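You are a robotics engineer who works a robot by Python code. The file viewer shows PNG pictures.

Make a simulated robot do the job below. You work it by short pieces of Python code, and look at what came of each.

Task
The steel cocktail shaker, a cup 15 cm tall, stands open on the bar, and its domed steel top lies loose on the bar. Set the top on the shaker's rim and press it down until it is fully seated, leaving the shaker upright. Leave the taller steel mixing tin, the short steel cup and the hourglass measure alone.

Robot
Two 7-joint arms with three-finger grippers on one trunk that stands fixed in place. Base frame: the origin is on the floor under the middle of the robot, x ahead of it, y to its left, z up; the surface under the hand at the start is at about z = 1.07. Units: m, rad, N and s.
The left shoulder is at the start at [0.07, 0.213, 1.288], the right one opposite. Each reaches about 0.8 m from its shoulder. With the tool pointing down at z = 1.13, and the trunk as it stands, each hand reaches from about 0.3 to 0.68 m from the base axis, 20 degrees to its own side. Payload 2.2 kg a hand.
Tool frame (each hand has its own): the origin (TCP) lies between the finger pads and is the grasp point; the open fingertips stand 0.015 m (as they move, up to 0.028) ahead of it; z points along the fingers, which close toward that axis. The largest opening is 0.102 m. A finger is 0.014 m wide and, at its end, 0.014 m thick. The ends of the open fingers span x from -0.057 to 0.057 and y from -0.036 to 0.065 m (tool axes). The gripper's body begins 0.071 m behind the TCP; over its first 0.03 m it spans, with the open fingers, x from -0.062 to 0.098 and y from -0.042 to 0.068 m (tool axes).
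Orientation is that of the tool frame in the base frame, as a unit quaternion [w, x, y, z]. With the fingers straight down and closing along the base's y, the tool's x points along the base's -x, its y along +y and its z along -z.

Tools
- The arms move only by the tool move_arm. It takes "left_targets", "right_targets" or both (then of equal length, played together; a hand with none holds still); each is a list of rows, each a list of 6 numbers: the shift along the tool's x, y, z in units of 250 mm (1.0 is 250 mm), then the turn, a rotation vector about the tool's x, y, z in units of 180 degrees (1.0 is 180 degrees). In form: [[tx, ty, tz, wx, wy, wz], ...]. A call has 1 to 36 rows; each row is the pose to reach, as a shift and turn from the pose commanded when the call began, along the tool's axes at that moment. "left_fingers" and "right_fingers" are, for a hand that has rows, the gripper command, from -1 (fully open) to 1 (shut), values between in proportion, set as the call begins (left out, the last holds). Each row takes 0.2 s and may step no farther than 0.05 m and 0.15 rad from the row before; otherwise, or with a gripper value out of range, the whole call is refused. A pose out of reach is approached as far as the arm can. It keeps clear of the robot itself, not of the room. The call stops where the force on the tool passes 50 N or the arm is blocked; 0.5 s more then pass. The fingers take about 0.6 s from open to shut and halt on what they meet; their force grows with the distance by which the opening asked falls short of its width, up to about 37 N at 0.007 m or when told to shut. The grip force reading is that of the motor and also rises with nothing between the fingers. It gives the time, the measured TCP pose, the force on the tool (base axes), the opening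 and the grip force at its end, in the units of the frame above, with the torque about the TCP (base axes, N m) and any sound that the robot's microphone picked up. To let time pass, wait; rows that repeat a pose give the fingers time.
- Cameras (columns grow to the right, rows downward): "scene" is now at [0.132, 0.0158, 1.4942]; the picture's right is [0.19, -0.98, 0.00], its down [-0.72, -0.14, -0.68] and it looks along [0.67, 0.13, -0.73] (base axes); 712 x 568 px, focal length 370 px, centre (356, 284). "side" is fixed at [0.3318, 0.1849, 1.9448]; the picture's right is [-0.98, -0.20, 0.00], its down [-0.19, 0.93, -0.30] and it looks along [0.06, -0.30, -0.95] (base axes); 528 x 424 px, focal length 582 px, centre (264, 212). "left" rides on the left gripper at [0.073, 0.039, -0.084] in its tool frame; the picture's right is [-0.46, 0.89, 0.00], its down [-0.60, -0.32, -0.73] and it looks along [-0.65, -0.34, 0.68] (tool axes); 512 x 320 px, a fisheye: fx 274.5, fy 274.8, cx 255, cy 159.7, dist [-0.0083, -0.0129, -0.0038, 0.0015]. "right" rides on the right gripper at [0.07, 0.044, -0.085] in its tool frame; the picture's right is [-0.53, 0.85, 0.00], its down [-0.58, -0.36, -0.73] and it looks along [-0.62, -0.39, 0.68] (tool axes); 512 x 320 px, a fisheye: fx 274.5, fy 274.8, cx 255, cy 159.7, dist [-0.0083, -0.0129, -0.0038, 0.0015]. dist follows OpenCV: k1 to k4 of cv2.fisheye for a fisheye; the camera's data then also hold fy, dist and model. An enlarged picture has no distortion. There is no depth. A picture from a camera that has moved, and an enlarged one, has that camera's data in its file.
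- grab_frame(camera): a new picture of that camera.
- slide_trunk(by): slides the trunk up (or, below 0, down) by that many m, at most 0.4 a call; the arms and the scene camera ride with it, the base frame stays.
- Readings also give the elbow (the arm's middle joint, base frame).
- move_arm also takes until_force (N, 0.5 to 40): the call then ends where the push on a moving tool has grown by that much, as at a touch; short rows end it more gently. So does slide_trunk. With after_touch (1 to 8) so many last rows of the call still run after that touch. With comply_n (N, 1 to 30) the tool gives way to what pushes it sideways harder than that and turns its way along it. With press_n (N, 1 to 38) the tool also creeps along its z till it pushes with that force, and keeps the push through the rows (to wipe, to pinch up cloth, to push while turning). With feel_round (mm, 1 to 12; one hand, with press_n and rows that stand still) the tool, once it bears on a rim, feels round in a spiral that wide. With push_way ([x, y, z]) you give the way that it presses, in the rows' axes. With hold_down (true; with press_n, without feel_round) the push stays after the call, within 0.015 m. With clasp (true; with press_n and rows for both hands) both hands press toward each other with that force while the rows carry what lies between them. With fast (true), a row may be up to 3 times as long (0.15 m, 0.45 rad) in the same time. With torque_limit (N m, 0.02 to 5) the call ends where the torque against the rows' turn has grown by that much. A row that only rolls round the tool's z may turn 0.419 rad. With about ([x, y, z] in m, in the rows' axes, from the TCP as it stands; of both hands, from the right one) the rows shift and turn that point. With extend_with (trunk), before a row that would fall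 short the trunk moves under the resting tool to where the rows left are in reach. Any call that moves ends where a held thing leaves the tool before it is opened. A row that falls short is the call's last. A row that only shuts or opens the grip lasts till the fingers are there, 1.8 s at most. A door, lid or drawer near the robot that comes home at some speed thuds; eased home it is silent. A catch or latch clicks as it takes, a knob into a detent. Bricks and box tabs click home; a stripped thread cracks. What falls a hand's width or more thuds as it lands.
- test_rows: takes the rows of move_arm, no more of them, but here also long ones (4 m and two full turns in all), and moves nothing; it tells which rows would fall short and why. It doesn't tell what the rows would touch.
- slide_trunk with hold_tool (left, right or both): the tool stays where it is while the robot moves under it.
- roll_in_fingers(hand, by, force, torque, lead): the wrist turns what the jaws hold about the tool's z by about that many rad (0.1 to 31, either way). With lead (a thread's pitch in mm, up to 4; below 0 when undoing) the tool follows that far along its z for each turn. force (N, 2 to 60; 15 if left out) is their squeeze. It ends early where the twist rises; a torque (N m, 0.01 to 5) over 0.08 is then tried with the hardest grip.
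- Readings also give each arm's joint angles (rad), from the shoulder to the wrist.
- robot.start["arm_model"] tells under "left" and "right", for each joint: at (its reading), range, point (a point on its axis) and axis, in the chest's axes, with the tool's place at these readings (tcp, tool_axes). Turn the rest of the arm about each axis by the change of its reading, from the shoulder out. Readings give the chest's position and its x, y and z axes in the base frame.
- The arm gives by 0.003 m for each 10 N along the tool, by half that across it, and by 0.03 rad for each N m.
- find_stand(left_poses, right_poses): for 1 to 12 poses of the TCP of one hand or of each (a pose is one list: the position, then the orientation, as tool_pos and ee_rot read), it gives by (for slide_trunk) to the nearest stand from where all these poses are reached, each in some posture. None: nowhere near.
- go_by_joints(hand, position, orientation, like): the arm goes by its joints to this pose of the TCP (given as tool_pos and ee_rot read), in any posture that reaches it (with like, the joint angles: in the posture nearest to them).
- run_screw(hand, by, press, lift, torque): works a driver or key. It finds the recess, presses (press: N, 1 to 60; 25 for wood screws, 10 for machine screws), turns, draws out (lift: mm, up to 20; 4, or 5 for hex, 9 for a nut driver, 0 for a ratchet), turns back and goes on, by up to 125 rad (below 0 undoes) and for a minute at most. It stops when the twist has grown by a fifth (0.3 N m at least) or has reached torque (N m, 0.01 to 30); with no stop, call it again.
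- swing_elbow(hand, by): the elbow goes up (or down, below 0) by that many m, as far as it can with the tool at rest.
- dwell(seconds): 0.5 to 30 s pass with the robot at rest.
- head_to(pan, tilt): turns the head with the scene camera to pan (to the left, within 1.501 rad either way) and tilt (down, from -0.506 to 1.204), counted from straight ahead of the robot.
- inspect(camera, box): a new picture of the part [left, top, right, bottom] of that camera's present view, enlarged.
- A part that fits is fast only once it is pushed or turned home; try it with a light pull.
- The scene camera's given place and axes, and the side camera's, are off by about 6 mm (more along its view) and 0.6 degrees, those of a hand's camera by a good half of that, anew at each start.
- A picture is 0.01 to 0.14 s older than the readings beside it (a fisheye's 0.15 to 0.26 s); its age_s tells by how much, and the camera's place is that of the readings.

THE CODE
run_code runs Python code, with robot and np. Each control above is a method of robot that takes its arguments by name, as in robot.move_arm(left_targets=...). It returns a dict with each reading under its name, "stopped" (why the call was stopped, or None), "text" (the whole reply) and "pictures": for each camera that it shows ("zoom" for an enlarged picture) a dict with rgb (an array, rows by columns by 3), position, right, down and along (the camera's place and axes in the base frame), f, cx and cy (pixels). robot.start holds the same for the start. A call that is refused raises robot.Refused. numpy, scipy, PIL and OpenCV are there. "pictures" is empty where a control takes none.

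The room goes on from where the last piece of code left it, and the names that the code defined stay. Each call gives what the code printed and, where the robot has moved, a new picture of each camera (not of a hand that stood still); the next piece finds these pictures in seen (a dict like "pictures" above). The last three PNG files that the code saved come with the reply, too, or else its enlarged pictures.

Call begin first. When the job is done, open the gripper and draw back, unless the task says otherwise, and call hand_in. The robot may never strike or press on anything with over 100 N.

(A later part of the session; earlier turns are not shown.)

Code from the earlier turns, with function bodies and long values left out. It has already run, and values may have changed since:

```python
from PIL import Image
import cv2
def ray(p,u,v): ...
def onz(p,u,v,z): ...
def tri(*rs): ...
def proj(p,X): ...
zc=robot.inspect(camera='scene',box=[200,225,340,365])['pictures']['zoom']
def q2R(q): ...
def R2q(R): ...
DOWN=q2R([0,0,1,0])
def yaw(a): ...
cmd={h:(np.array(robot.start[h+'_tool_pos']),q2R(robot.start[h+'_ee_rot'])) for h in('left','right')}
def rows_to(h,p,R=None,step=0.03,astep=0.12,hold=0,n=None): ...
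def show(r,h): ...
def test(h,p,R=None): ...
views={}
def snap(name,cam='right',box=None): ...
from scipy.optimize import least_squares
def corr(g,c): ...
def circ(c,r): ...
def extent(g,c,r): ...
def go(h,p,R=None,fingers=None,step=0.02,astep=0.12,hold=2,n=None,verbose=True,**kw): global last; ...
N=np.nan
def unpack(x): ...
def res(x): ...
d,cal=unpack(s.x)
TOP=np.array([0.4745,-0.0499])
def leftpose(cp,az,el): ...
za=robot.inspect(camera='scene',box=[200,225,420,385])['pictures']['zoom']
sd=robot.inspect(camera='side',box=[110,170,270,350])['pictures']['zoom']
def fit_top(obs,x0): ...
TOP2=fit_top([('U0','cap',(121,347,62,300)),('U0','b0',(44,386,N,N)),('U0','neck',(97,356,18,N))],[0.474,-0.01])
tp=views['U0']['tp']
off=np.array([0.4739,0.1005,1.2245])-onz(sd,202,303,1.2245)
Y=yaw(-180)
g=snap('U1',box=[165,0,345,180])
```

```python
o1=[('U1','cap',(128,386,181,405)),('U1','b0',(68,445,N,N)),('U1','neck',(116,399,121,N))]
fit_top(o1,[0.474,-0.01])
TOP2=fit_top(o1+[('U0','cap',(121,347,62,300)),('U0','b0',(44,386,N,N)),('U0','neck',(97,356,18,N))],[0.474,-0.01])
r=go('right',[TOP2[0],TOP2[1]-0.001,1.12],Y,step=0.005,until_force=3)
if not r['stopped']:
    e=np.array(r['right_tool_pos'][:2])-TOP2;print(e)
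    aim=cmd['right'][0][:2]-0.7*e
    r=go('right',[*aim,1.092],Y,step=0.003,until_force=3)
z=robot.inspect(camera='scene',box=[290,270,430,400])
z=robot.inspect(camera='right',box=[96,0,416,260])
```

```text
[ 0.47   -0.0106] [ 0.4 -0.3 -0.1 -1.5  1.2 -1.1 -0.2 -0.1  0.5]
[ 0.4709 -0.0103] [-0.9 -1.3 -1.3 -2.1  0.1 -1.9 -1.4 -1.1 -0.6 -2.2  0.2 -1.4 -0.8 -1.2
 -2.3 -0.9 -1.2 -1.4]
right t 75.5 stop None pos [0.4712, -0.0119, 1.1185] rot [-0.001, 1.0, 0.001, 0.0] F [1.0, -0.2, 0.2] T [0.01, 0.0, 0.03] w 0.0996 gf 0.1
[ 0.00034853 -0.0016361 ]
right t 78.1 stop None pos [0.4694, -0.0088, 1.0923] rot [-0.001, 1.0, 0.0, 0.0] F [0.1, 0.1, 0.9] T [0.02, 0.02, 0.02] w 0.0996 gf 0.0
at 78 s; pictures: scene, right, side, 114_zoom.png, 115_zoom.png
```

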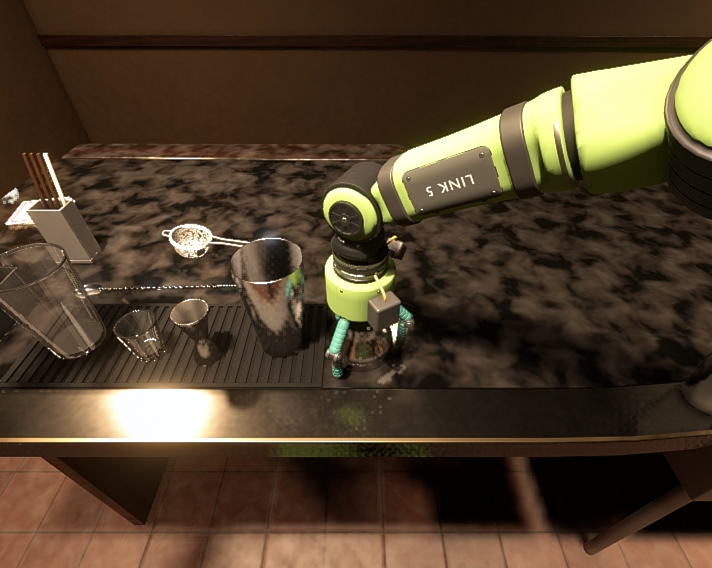

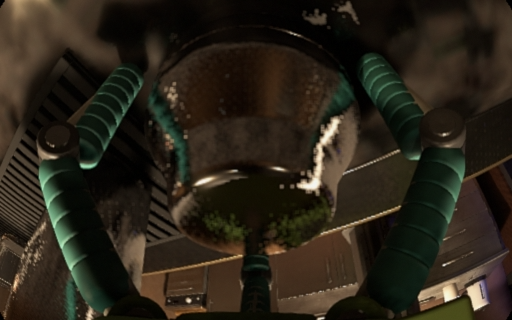

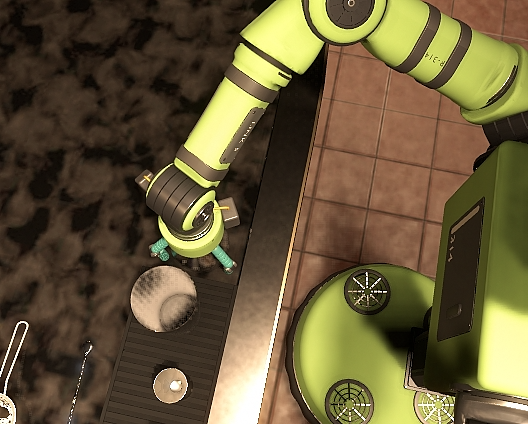

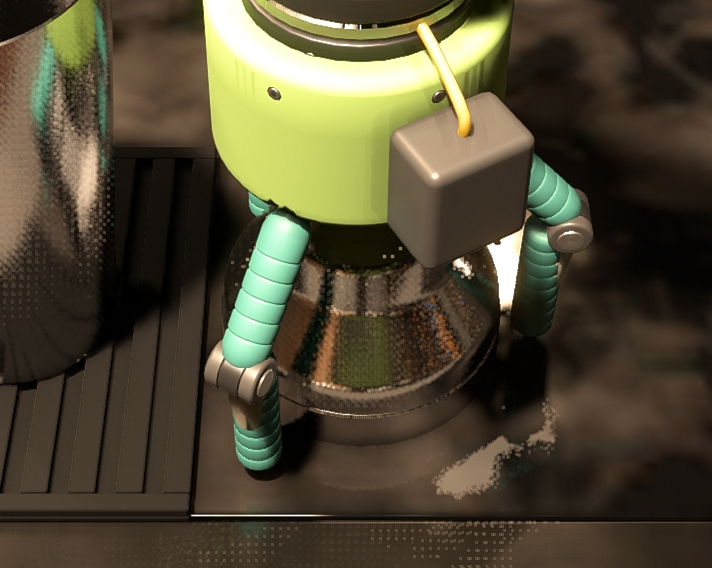

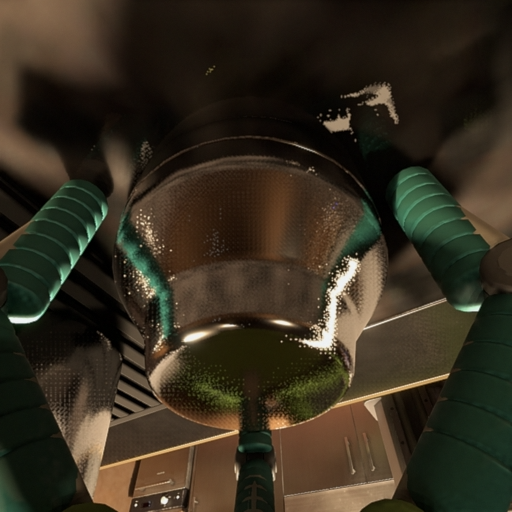

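```python
aim=cmd['right'][0][:2].copy()
r=go('right',[*aim,1.0915],Y,fingers=-0.70,hold=5)
r=go('right',[*aim,1.101],Y,step=0.003)
def chk(name):
    g=snap(name,box=[96,0,416,260]);print(name,g['tp']);return g
chk('H0')
r=go('right',[aim[0]+0.01,-0.05,1.101],Y,step=0.008)
d0=robot.dwell(seconds=8);show(d0,'right')
if d0['right_grip_force']>8:
    dz=-0.012/0.25
    rows=[[0,0,dz,0,0,0],[0,0,2*dz,0,0,0],[0,0,dz,0,0,0],[0,0,0,0,0,0]]*3+[[0]*6]*2
    r=robot.move_arm(right_targets=rows);show(r,'right')
chk('H1')
z=robot.inspect(camera='scene',box=[320,260,460,390])
```

```text
right t 79.7 stop None pos [0.4693, -0.0088, 1.0926] rot [-0.001, 1.0, 0.001, 0.001] F [0.4, 0.3, 3.0] T [0.09, -0.11, 0.04] w 0.088 gf 17.6
right t 81.0 stop None pos [0.4699, -0.0102, 1.1008] rot [-0.001, 1.0, 0.001, 0.0] F [0.0, -0.1, -1.7] T [0.02, 0.02, -0.01] w 0.088 gf 17.5
H0 [ 0.47   -0.0103  1.1007]
right t 83.4 stop None pos [0.4794, -0.0489, 1.1004] rot [-0.001, 1.0, 0.001, 0.0] F [-0.2, -0.1, -0.9] T [0.02, 0.01, 0.01] w 0.088 gf 17.7
right t 91.4 stop None pos [0.4794, -0.0491, 1.1005] rot [-0.001, 1.0, 0.001, 0.0] F [0.1, -0.4, -0.1] T [0.04, -0.01, 0.01] w 0.088 gf 18.0
right t 94.3 stop None pos [0.4795, -0.0514, 1.0985] rot [-0.001, 1.0, -0.001, 0.0] F [0.4, 0.1, -1.2] T [-0.02, 0.03, -0.02] w 0.088 gf 17.9
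H1 [ 0.4798 -0.0512  1.0985]
at 95 s; pictures: scene, right, side, 120_zoom.png, 125_zoom.png, 126_zoom.png
```

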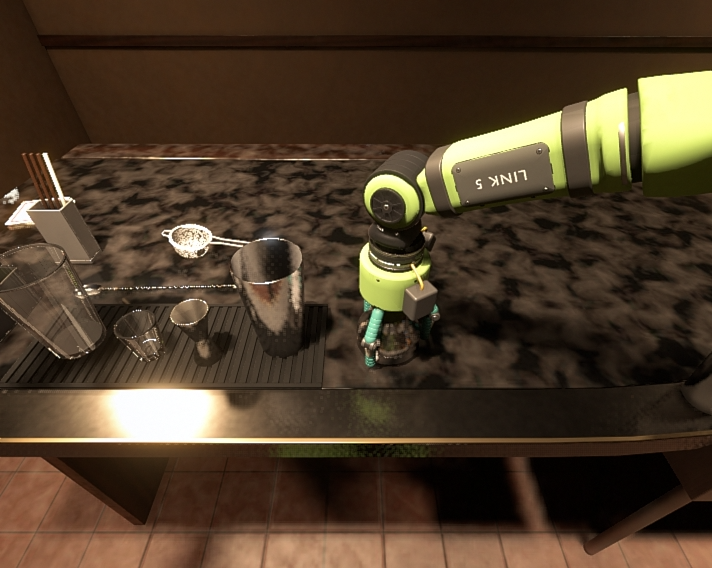

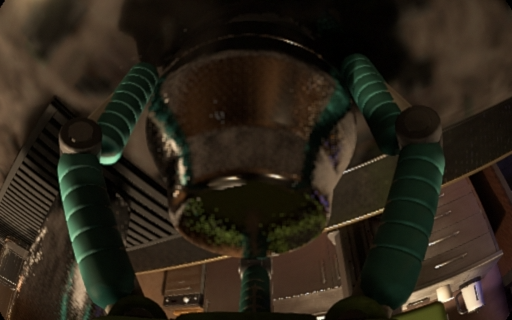

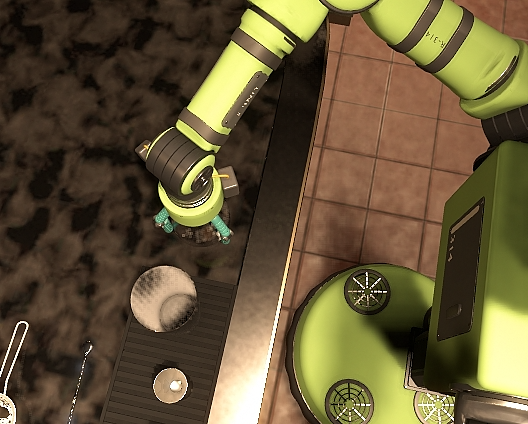

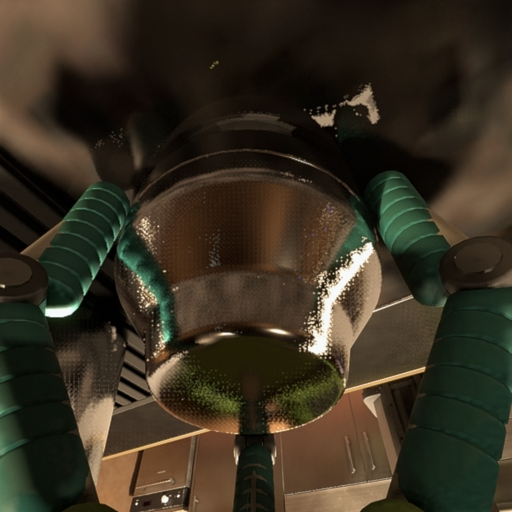

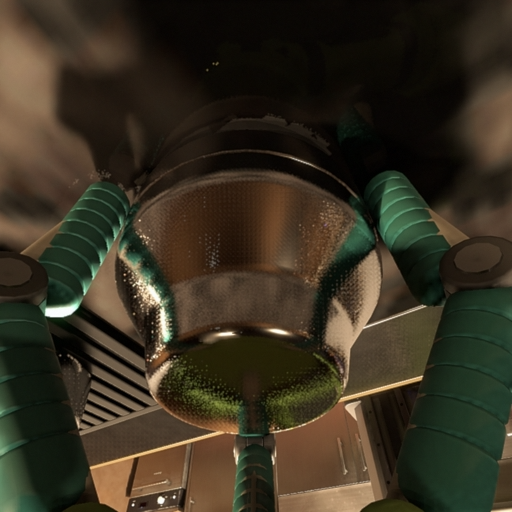

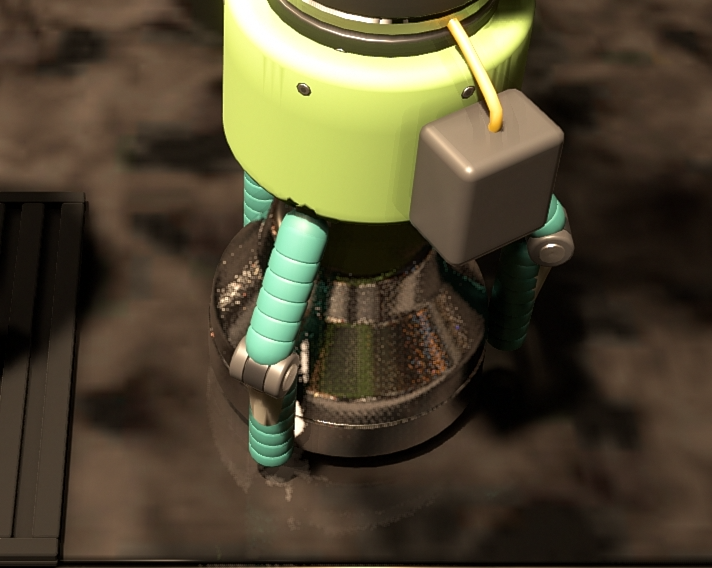

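```python
sp=robot.start['pictures']['scene'];print('glass',onz(sp,120,200,1.22).round(3),onz(sp,157,275,1.075).round(3))
pL,RL=leftpose([0.22,0.31,1.26],-30,-10);print(pL)
t=test('left',pL,RL);print(t)
if t.startswith('every'):
    go('left',[pL[0],pL[1]+0.02,1.35],RL,step=0.03,hold=0)
    go('left',pL,RL,step=0.025)
chk('H2')
g=snap('L0',cam='left',box=[130,110,290,270])
```

```text
glass [0.468 0.389 1.22 ] [0.473 0.402 1.075]
[0.31969536 0.24996354 1.23365691]
left hand would fall short: row 7 (row 7: joint 4 at its end (1 is at the shoulder); short by 0.015 m and 0.035 rad; the last pose is in reach with the trunk moved by -0.05 m; with extend_with the robot looks for a place from which the rows are in reach)
H2 [ 0.4799 -0.0512  1.0986]
at 96 s; pictures: scene, side, 130_zoom.png, 132_zoom.png
```

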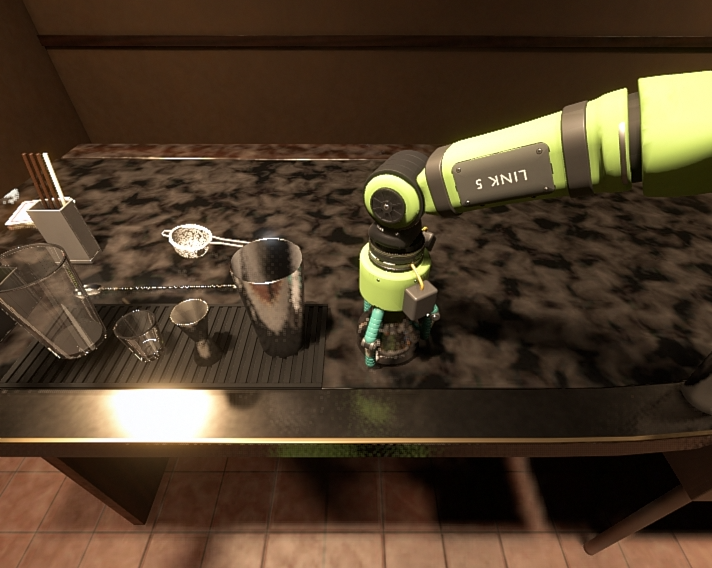

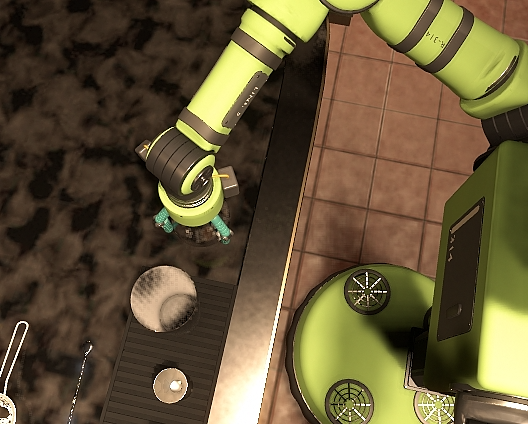

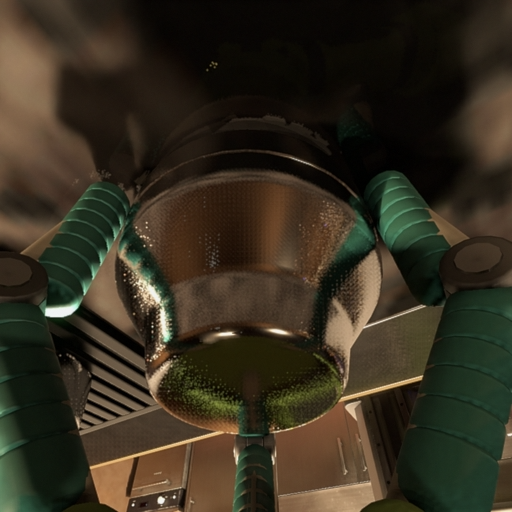

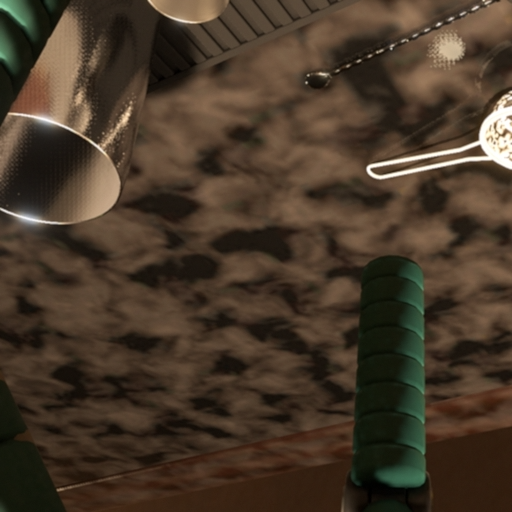

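```python
pL,RL=leftpose([0.25,0.33,1.26],-35,-10);print(pL)
t=test('left',pL,RL);print(t)
if t.startswith('every'):
    go('left',[pL[0],pL[1]+0.02,1.33],RL,step=0.03,hold=0)
    go('left',pL,RL,step=0.025)
chk('H2')
g=snap('L0',cam='left',box=[130,110,290,270])
```

```text
[0.34408347 0.26150297 1.23365691]
every row is in reach
left t 97.4 stop None pos [0.3447, 0.2825, 1.3296] rot [0.244, 0.06, 0.957, -0.146] F [-0.1, 0.3, -0.3] T [-0.02, 0.0, 0.02] w 0.0999 gf 0.0
left t 98.7 stop None pos [0.3444, 0.2585, 1.232] rot [0.243, 0.061, 0.957, -0.147] F [0.1, -0.7, -0.9] T [0.0, 0.03, 0.0] w 0.0999 gf 0.0
H2 [ 0.4799 -0.0512  1.0985]
at 100 s; pictures: scene, left, side, 138_zoom.png, 140_zoom.png
```

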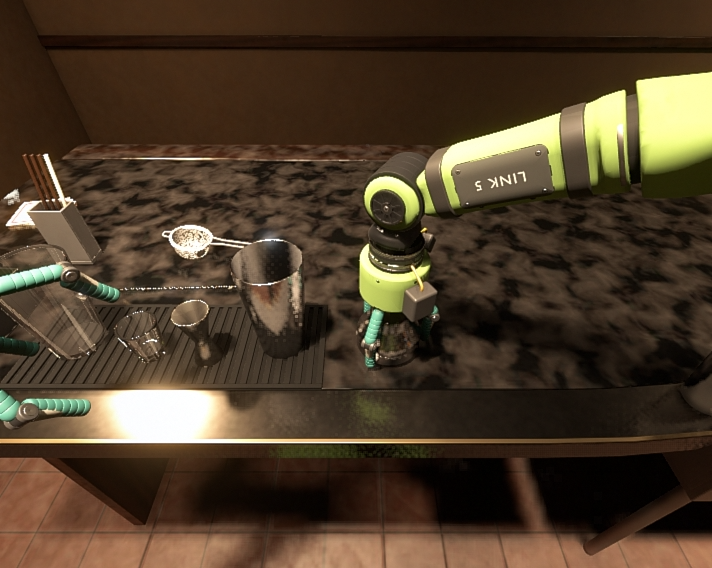

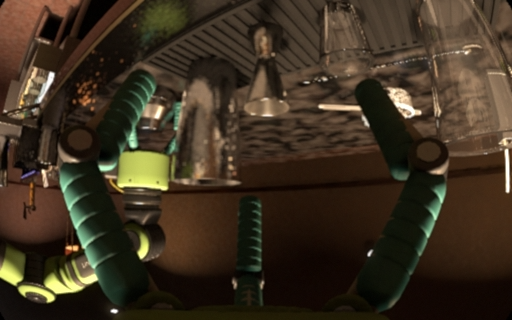

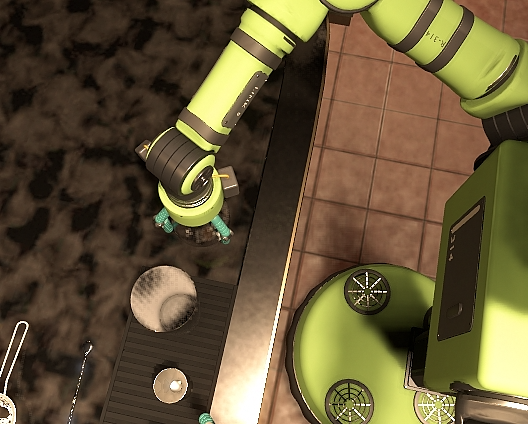

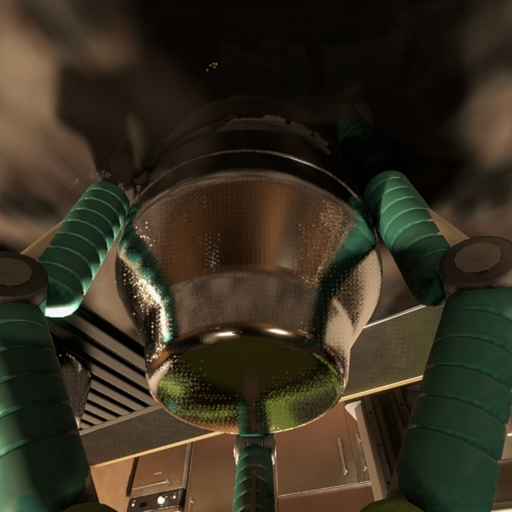

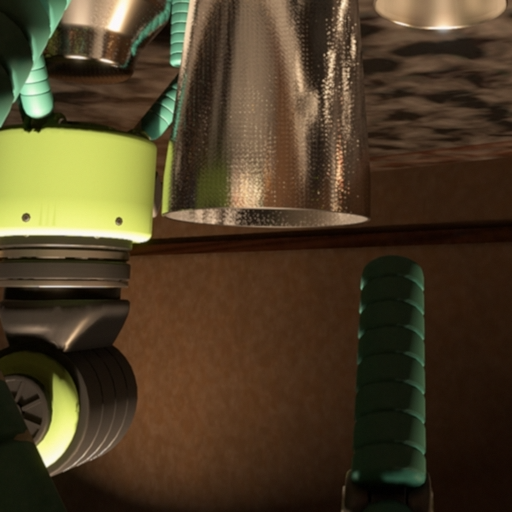

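```python
r=go('right',[0.50,-0.05,1.13],Y,step=0.006,hold=0)
if not r['stopped']: r=go('right',[0.50,-0.05,1.272],Y,step=0.006)
chk('H3')
def side(name,box=[160,150,260,250]):
    g=snap(name,cam='left',box=box);Image.fromarray(g['rgb'][::-1,::-1]).resize((900,900),Image.LANCZOS).save(name+'.png');return g
side('L1',[100,140,250,290])
Image.fromarray(views['H3']['rgb']).save('H3.png')
```

```text
right t 101.2 stop None pos [0.4993, -0.0499, 1.1296] rot [-0.001, 1.0, 0.0, 0.001] F [-0.2, -1.0, -0.5] T [0.0, 0.0, -0.01] w 0.088 gf 18.6
right t 106.4 stop None pos [0.5001, -0.0503, 1.2723] rot [-0.001, 1.0, 0.0, 0.001] F [-0.8, 0.2, -1.0] T [0.04, 0.01, 0.01] w 0.088 gf 17.5
H3 [ 0.5002 -0.0504  1.2721]
at 107 s; pictures: scene, right, side, L1.png, H3.png
```

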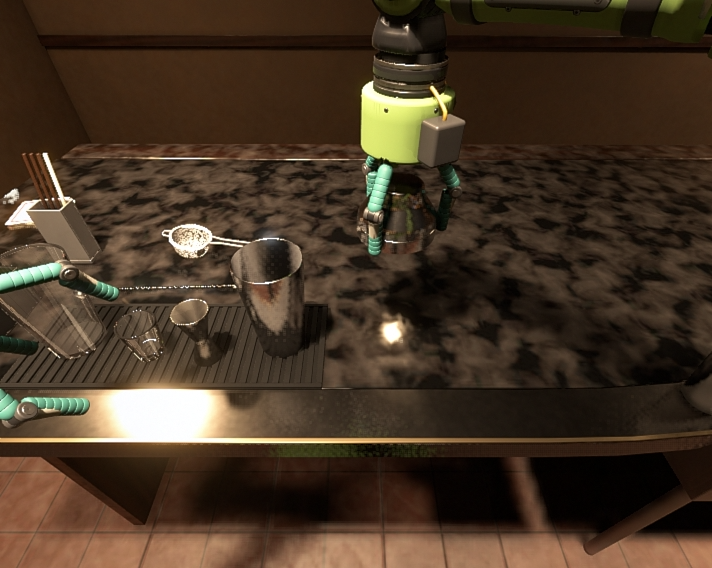

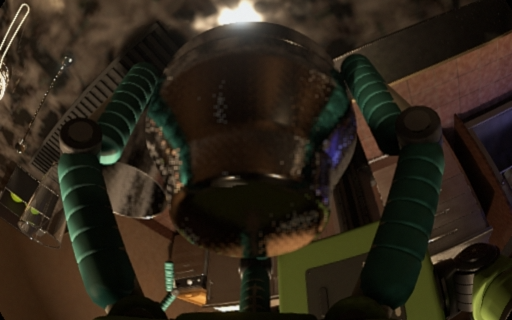

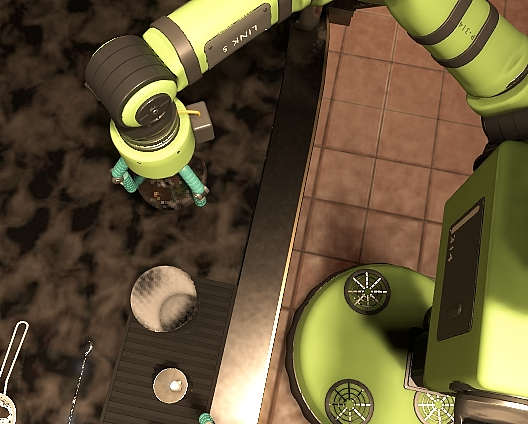

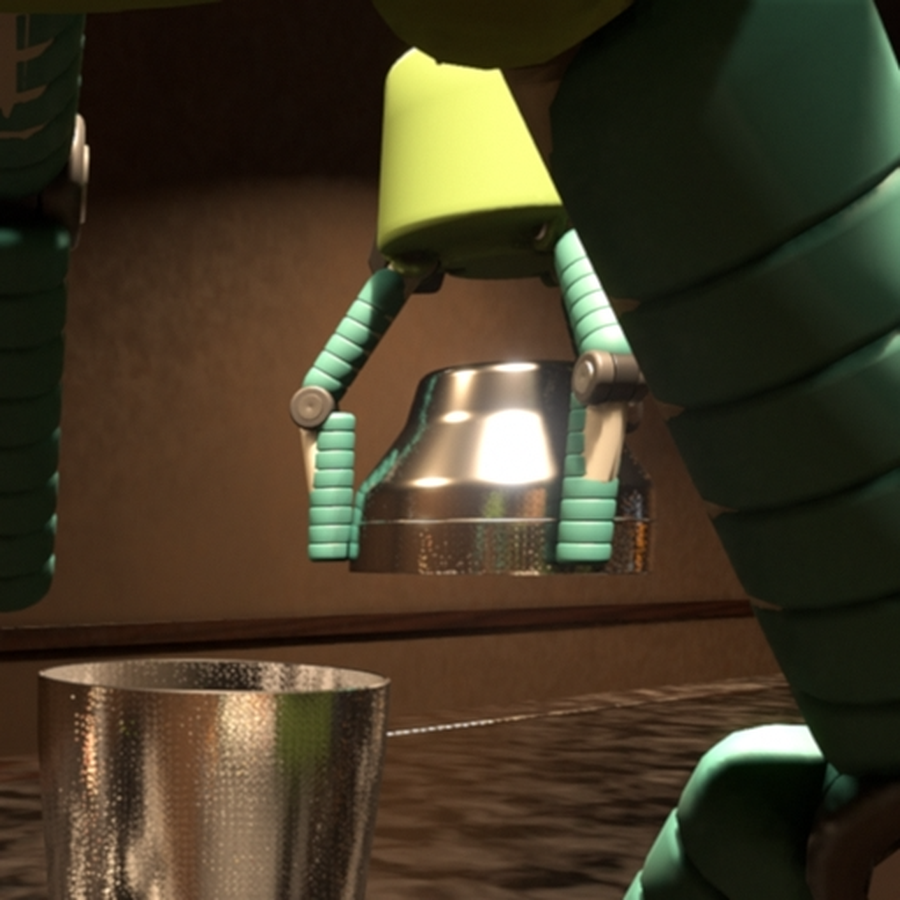

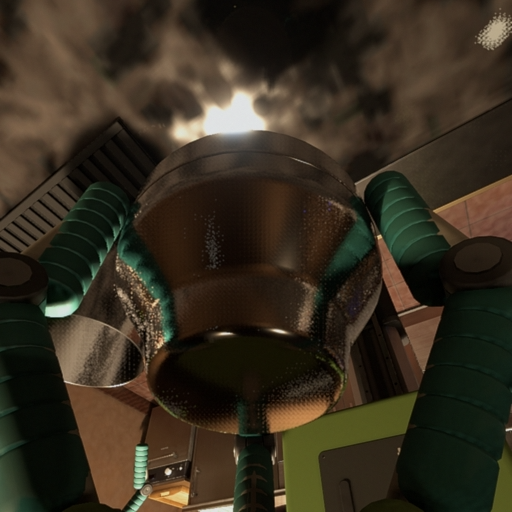

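```python
RIM=np.array([0.4739,0.1005])
print(test('right',[*RIM,1.272],Y))
r=go('right',[*RIM,1.272],Y,step=0.008)
if not r['stopped']:
    r=go('right',[*RIM,1.256],Y,step=0.003,until_force=2)
side('L2',[160,145,260,245]);print(views['L2']['position'])
chk('H4')
sc=snap('S2',cam='scene',box=[205,190,325,310]);Image.fromarray(sc['rgb']).save('S2.png');Image.fromarray(views['H4']['rgb']).save('H4.png')
```

```text
every row is in reach
right t 111.9 stop None pos [0.473, 0.1014, 1.2697] rot [-0.001, 1.0, 0.0, 0.001] F [0.2, 0.4, -0.2] T [0.01, 0.05, 0.02] w 0.088 gf 17.9
right t 113.7 stop None pos [0.4732, 0.1017, 1.2546] rot [-0.001, 1.0, 0.0, 0.001] F [-0.4, -0.3, -0.8] T [-0.01, 0.0, -0.05] w 0.088 gf 17.5
[0.2499 0.3264 1.2589]
H4 [0.4733 0.1017 1.2547]
at 115 s; pictures: scene, right, side, L2.png, S2.png, H4.png
```

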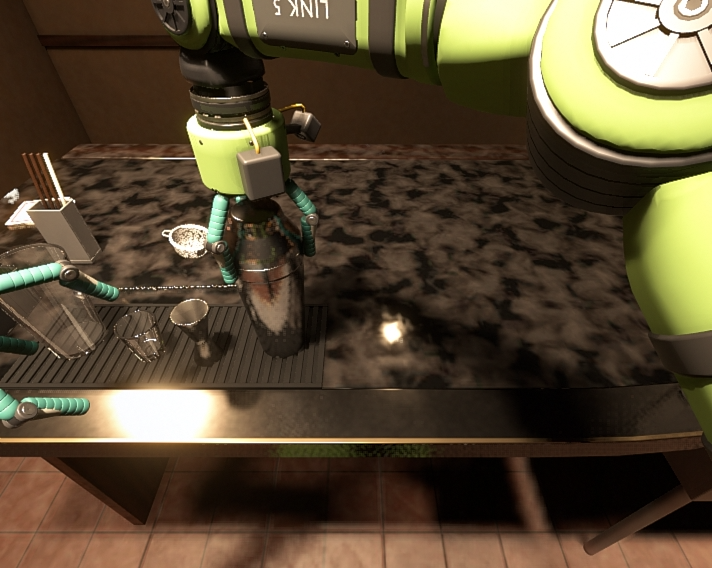

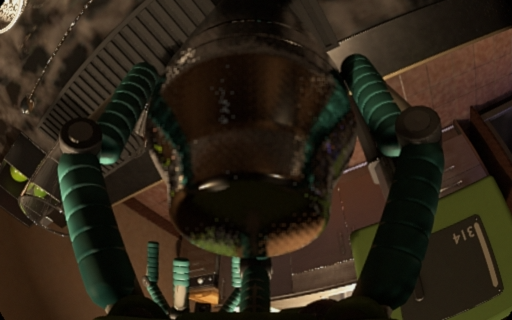

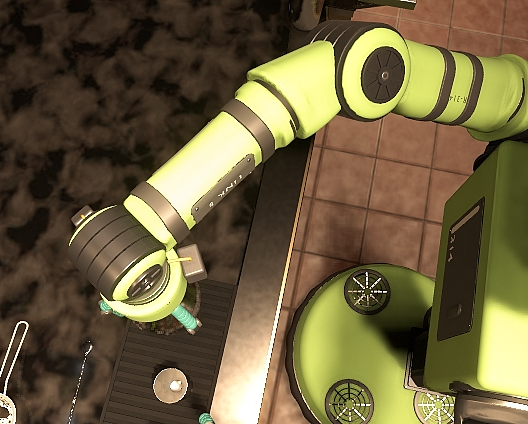

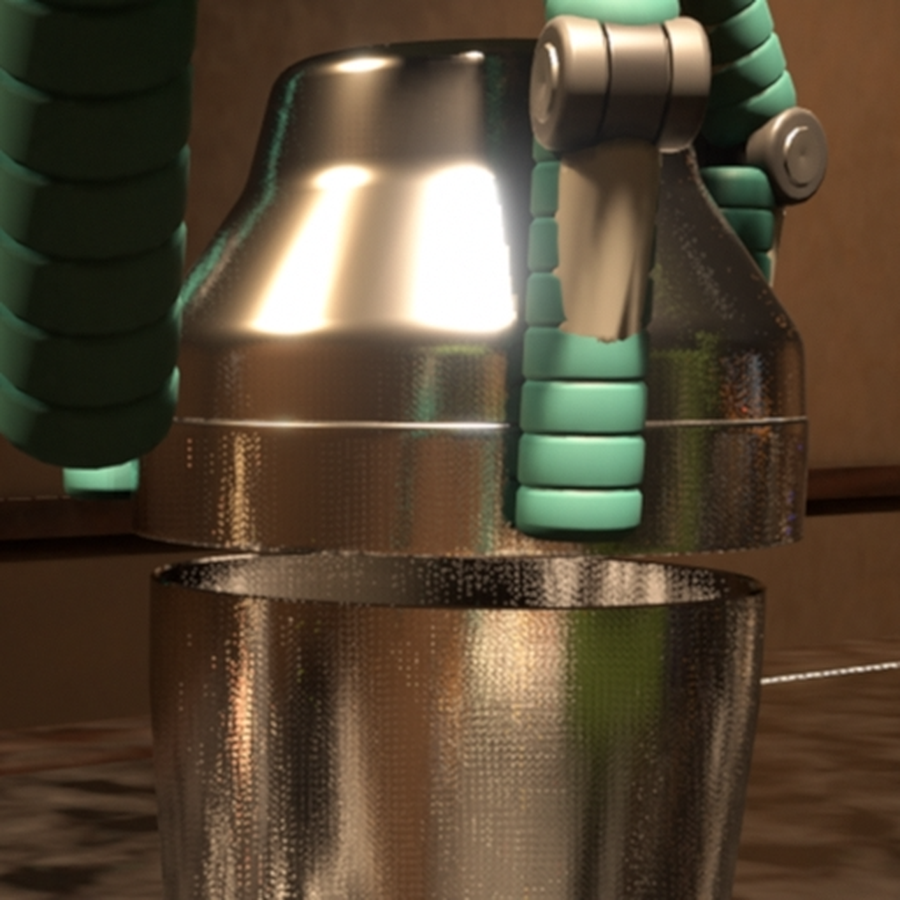

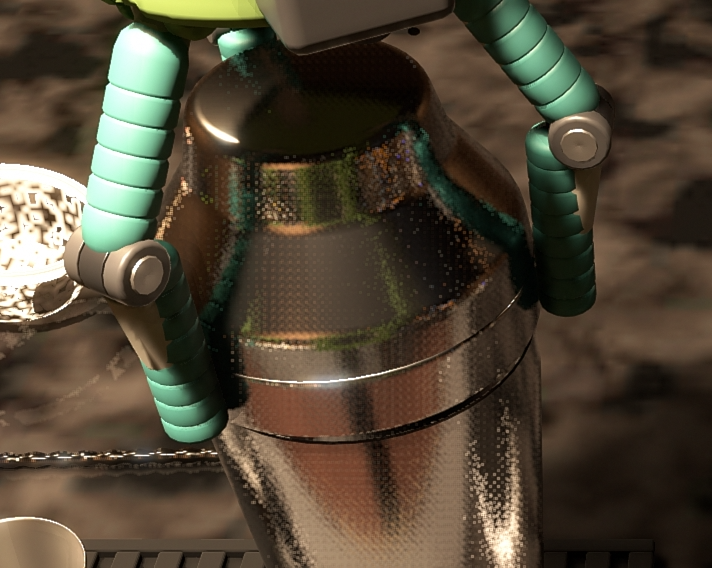

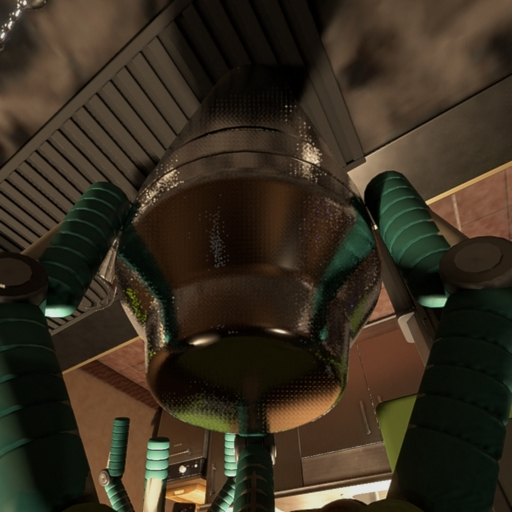

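```python
def fitc(g,pts,z,r=None):
    P=np.array([onz(g,u,v,z)[:2] for u,v in pts])
    f=lambda x:np.linalg.norm(P-x[:2],axis=1)-(x[2] if r is None else r)
    s=least_squares(f,[0.474,0.1,0.044]);return s.x.round(4),(s.fun*1e3).round(2)
# rim in scene zoom
f=lambda x:extent(zc,[x[0],x[1],1.2245],x[2])-np.array([194,491,56,241])
s=least_squares(f,[0.474,0.1,0.043],x_scale=.001);print('rim',s.x.round(4),s.fun.round(1),zc['position'],sc['position'])
f=lambda x:extent(za,[x[0],x[1],1.2245],x[2])-np.array([96,333,67,214])
s=least_squares(f,[0.474,0.1,0.043],x_scale=.001);print('rim',s.x.round(4),s.fun.round(1),za['position'])
G=sc['rgb'].astype(float).mean(2)
pts=[]
for u,v0 in[(250,380),(280,383),(310,382),(340,380),(370,375),(400,367),(430,356),(460,341),(490,321),(510,303)]:
    col=cv2.GaussianBlur(G,(0,0),0.8)[v0-8:v0+9,u];pts.append((u,v0-8+int(col.argmax())))
print(pts)
for r_ in(None,0.0455,0.046):print('line',fitc(sc,pts,1.2245+0.0223,r_))
L=views['L2']
def up(u,v): return (511.5-(u+0.5)*512/900+0.5-0.5, 511.5-(v+0.5)*512/900+0.5-0.5)
def lat(u,v):
    o,dd=ray(L,*up(u,v));t=np.dot(RIM-o[:2],dd[:2])/np.dot(dd[:2],dd[:2]);q=o+t*dd
    n=np.array([dd[1],-dd[0]]);n/=np.linalg.norm(n);return round(np.dot(o[:2]-RIM,n)*1e3,2),round(q[2],4)
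for nm,u,v in[('rimL',150,575),('rimR',766,592),('skL',134,533),('skR',803,540),('lineR',807,419)]:print(nm,lat(u,v))
```

```text
rim [0.4741 0.1049 0.0422] [ 0.3 -0.3 -0.4  0.4] [1.3720e-01 1.0000e-04 1.5004e+00] [1.3730e-01 1.0000e-04 1.4996e+00]
rim [0.4745 0.1052 0.0421] [ 0.2 -0.2 -0.4  0.4] [1.3720e-01 1.0000e-04 1.4993e+00]
[(250, 377), (280, 381), (310, 382), (340, 380), (370, 375), (400, 368), (430, 357), (460, 349), (490, 326), (510, 304)]
line (array([0.4742, 0.1059, 0.0459]), array([ 0.18,  0.06,  0.  , -0.12, -0.34, -0.28, -0.5 ,  1.29,  0.24,
       -0.55]))
line (array([0.4738, 0.1057, 0.044 ]), array([ 0.24,  0.09,  0.  , -0.14, -0.37, -0.32, -0.53,  1.27,  0.27,
       -0.47]))
line (array([0.4743, 0.1059, 0.044 ]), array([ 0.16,  0.06,  0.  , -0.11, -0.33, -0.27, -0.49,  1.3 ,  0.24,
       -0.56]))
rimL (np.float64(-42.05), np.float64(1.2296))
rimR (np.float64(40.34), np.float64(1.2286))
skL (np.float64(-44.28), np.float64(1.2354))
skR (np.float64(44.59), np.float64(1.2356))
lineR (np.float64(44.22), np.float64(1.2512))
at 115 s; pictures: none, as the robot has not moved
```

```python
aim=RIM+[0.0014,-0.0006]
r=go('right',[*aim,1.2525],Y,step=0.002,until_force=2,hold=3)
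side('L3',[160,145,260,245])
sc=snap('S3',cam='scene',box=[205,190,325,310]);Image.fromarray(sc['rgb']).save('S3.png');print(sc['tp'])
```

```text
right t 116.4 stop None pos [0.4751, 0.0999, 1.2518] rot [-0.001, 1.0, 0.0, 0.001] F [-0.1, 0.5, -0.5] T [-0.04, 0.02, 0.0] w 0.088 gf 17.9
[0.475  0.1001 1.2517]
at 117 s; pictures: scene, right, side, L3.png, S3.png
```

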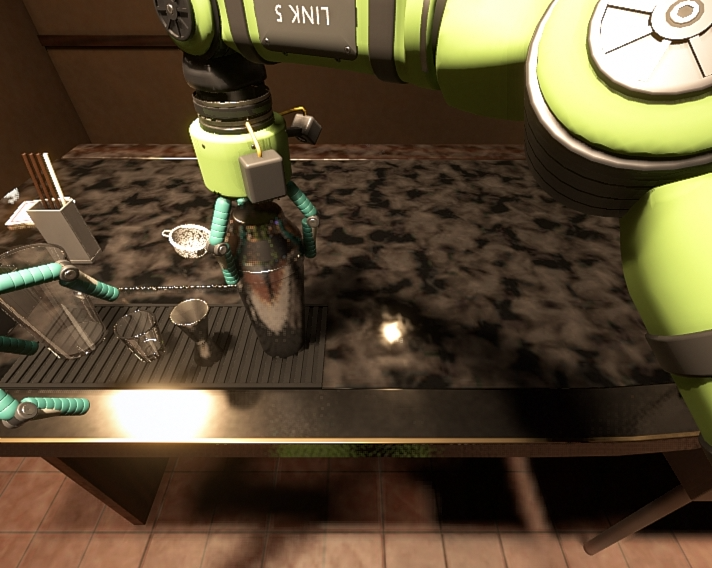

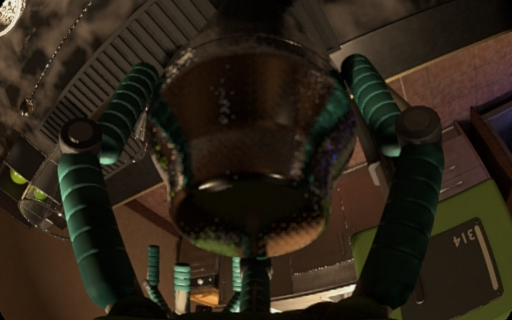

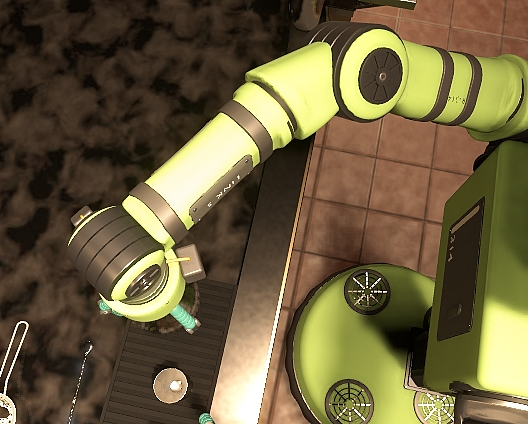

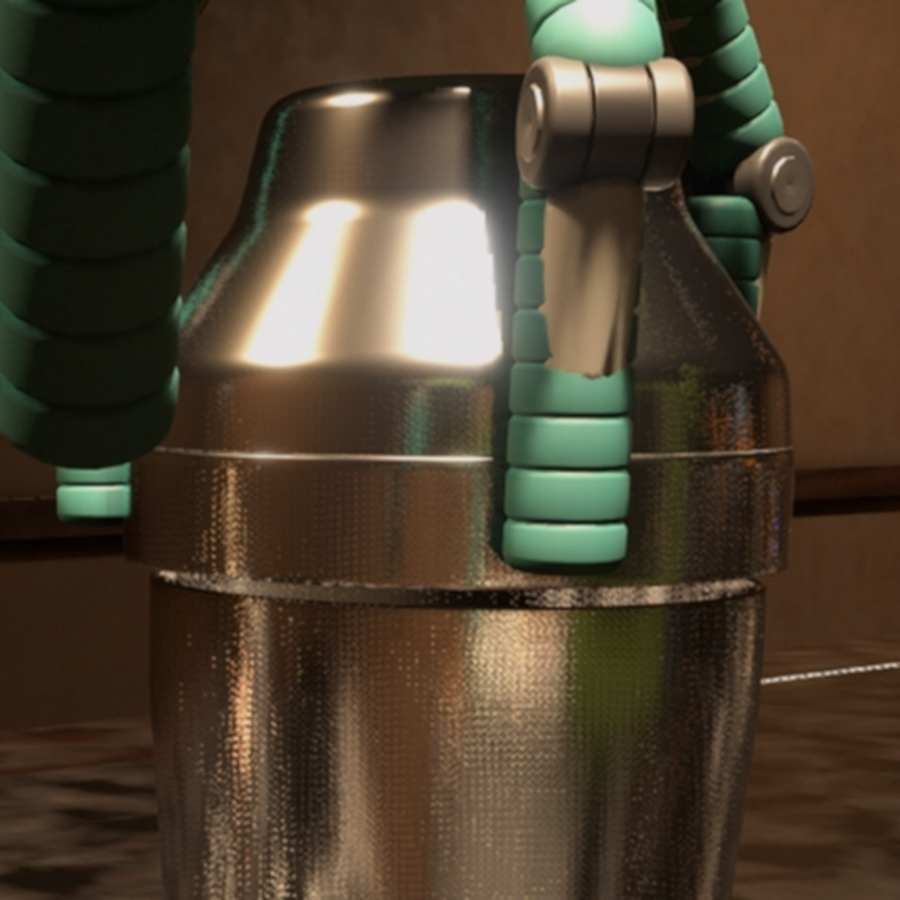

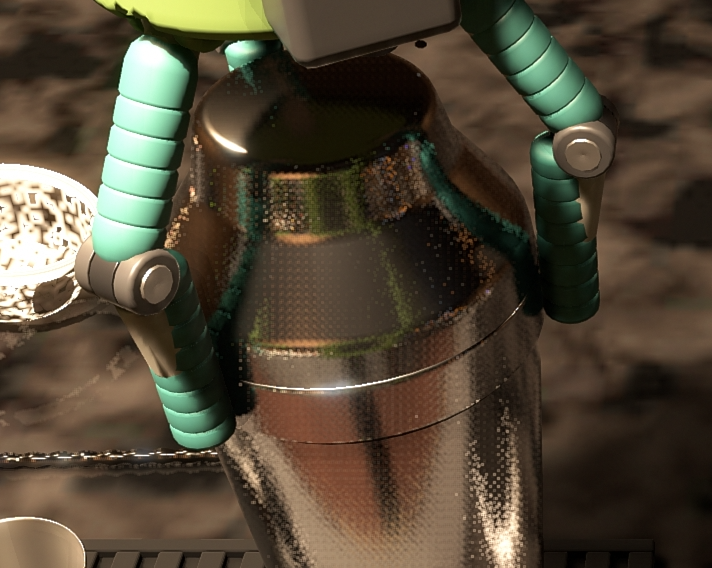

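```python
r=go('right',[*aim,1.228],Y,step=0.001,until_force=4,hold=0)
side('L4',[160,145,260,245])
sc=snap('S4',cam='scene',box=[205,190,325,310]);Image.fromarray(sc['rgb']).save('S4.png');print(sc['tp'])
```

```text
time: 121.9
left_tool_pos: [0.344, 0.2585, 1.2321]
left_ee_rot: [0.243, 0.06, 0.957, -0.146]
left_force: [0.3, -0.4, 1.0]
left_wrist_torque: [-0.01, 0.03, -0.01]
left_grip_width: 0.0999
left_grip_force: 0.0
left_joint angles: [2.63, 1.627, -2.011, 2.471, 1.861, -1.436, 0.806]
left_elbow: [0.0846, 0.516, 1.289]
right_tool_pos: [0.476, 0.1006, 1.2356]
right_ee_rot: [-0.001, 1.0, 0.001, 0.001]
right_force: [0.0, -0.3, -0.1]
right_wrist_torque: [0.03, -0.04, -0.02]
right_grip_width: 0.088
right_grip_force: 17.9
right_joint angles: [2.199, -0.202, -2.018, 0.991, -0.749, 1.501, 1.019]
right_elbow: [0.3122, -0.128, 1.4465]
right joints allow a turn about the tool's z of: [1.571, -4.189]
trunk travel left (down, up): [-0.824, 0.116]
chest position: [0.0005, 0.0003, 1.2862]
chest axes: [[1.0, 0.0, 0.0], [0.0, 1.0, 0.0], [0.0, 0.0, 1.0]]
head pan, tilt: [0.0, 0.75]
stopped in row 20 (right hand): the force on the tool changed by as much as was asked; the commanded pose now lies on the row's line, as far along as the tool got
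right t 121.9 stop stopped in row 20 (right hand): the force on the tool changed by as much as was asked; the commanded pose now lies on the row's line, as far along as the tool got pos [0.476, 0.1006, 1.2356] rot [-0.001, 1.0, 0.001, 0.001] F [0.0, -0.3, -0.1] T [0.03, -0.04, -0.02] w 0.088 gf 17.9
[0.4747 0.1002 1.2362]
at 123 s; pictures: scene, right, side, L4.png, S4.png
```

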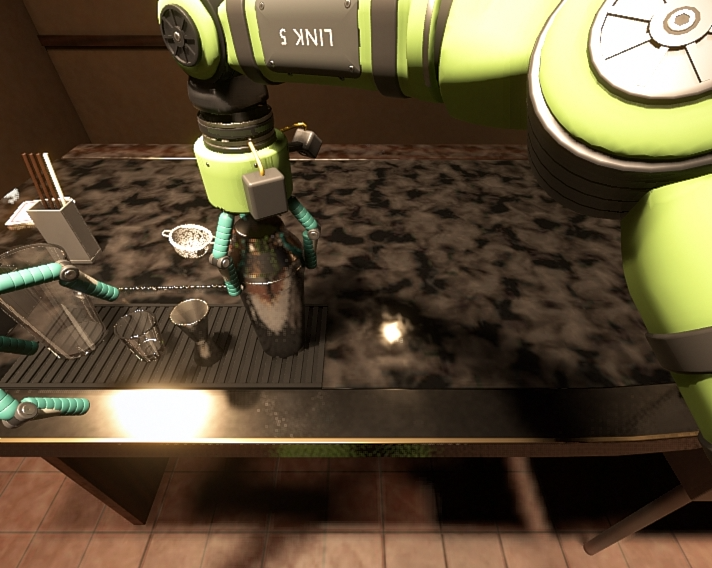

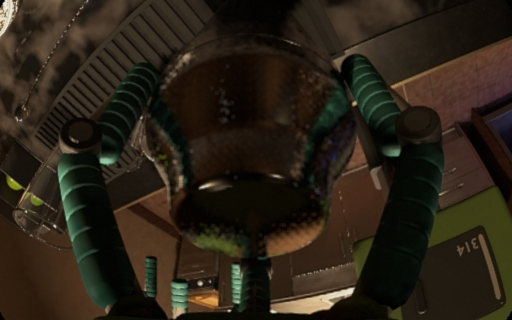

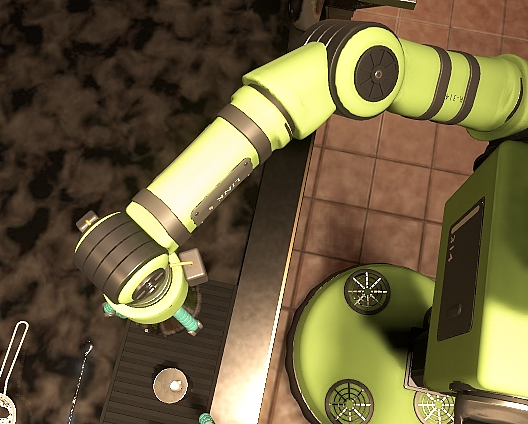

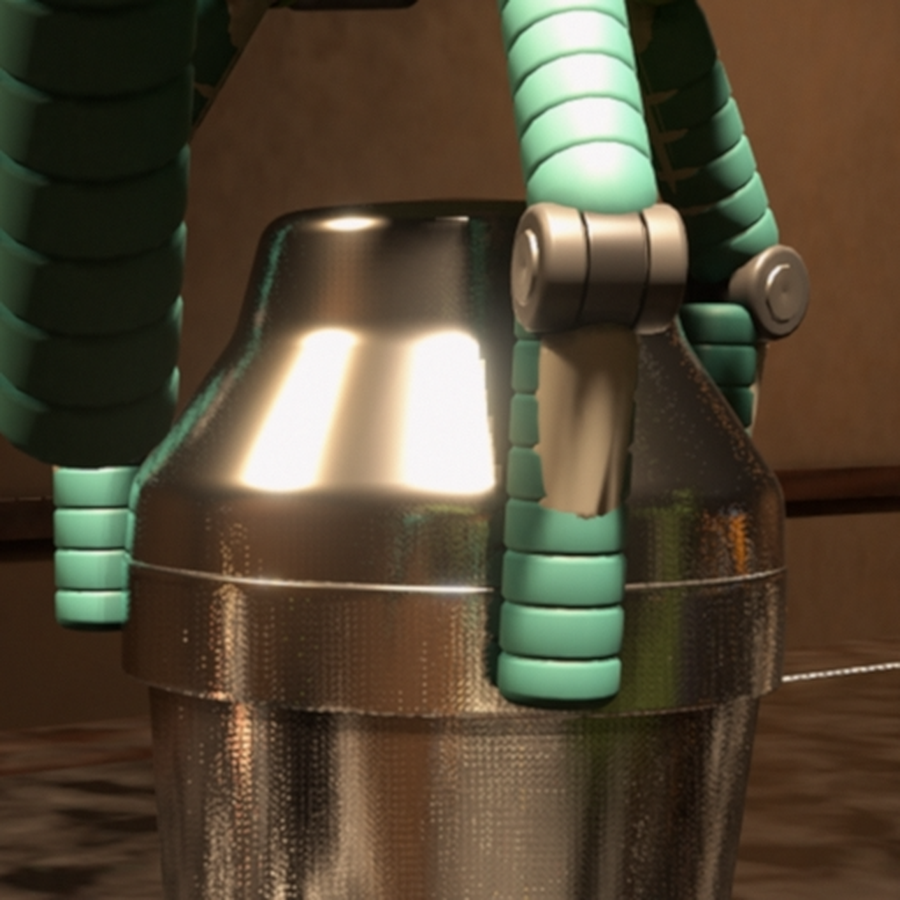

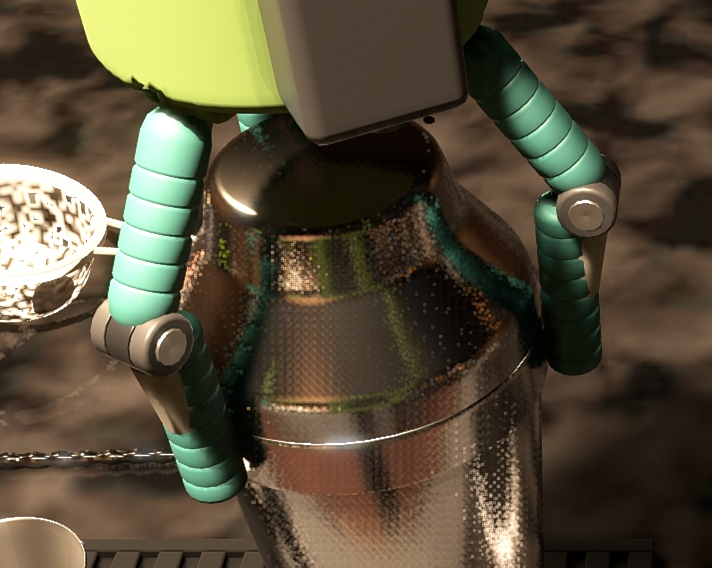

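```python
r=robot.move_arm(right_targets=[[0]*6]*10,press_n=12);print(r['text'])
side('L5',[160,145,260,245]);print(views['L5']['position'])
show(robot.dwell(seconds=0.5),'right')
```

```text
time: 125.1
left_tool_pos: [0.3442, 0.259, 1.2321]
left_ee_rot: [0.243, 0.061, 0.957, -0.146]
left_force: [-0.5, -0.6, 0.2]
left_mean force: [0.1, -0.06, -0.19]
left_wrist_torque: [0.04, -0.03, 0.01]
left_grip_width: 0.0999
left_grip_force: 0.0
left_joint angles: [2.63, 1.627, -2.012, 2.471, 1.861, -1.436, 0.806]
left_elbow: [0.0846, 0.516, 1.289]
right_tool_pos: [0.4746, 0.1001, 1.2358]
right_ee_rot: [-0.004, 1.0, -0.001, 0.003]
right_force: [1.0, -0.5, 10.1]
right_mean force: [1.02, 0.35, 9.47]
right_wrist_torque: [0.06, 0.05, 0.05]
right_grip_width: 0.088
right_grip_force: 17.9
right_joint angles: [2.199, -0.197, -2.016, 1.004, -0.75, 1.492, 1.025]
right_elbow: [0.3117, -0.1276, 1.447]
right joints allow a turn about the tool's z of: [1.571, -4.189]
trunk travel left (down, up): [-0.824, 0.116]
chest position: [-0.001, -0.0001, 1.2874]
chest axes: [[1.0, 0.0, 0.0009], [0.0, 1.0, 0.0001], [-0.0009, -0.0001, 1.0]]
head pan, tilt: [0.0, 0.75]
[0.2494 0.3265 1.2592]
right t 126.2 stop None pos [0.4746, 0.1, 1.2358] rot [-0.004, 1.0, -0.001, 0.003] F [1.1, 0.5, 10.8] T [0.04, -0.07, 0.03] w 0.088 gf 17.5
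at 126 s; pictures: scene, side, L5.png
```

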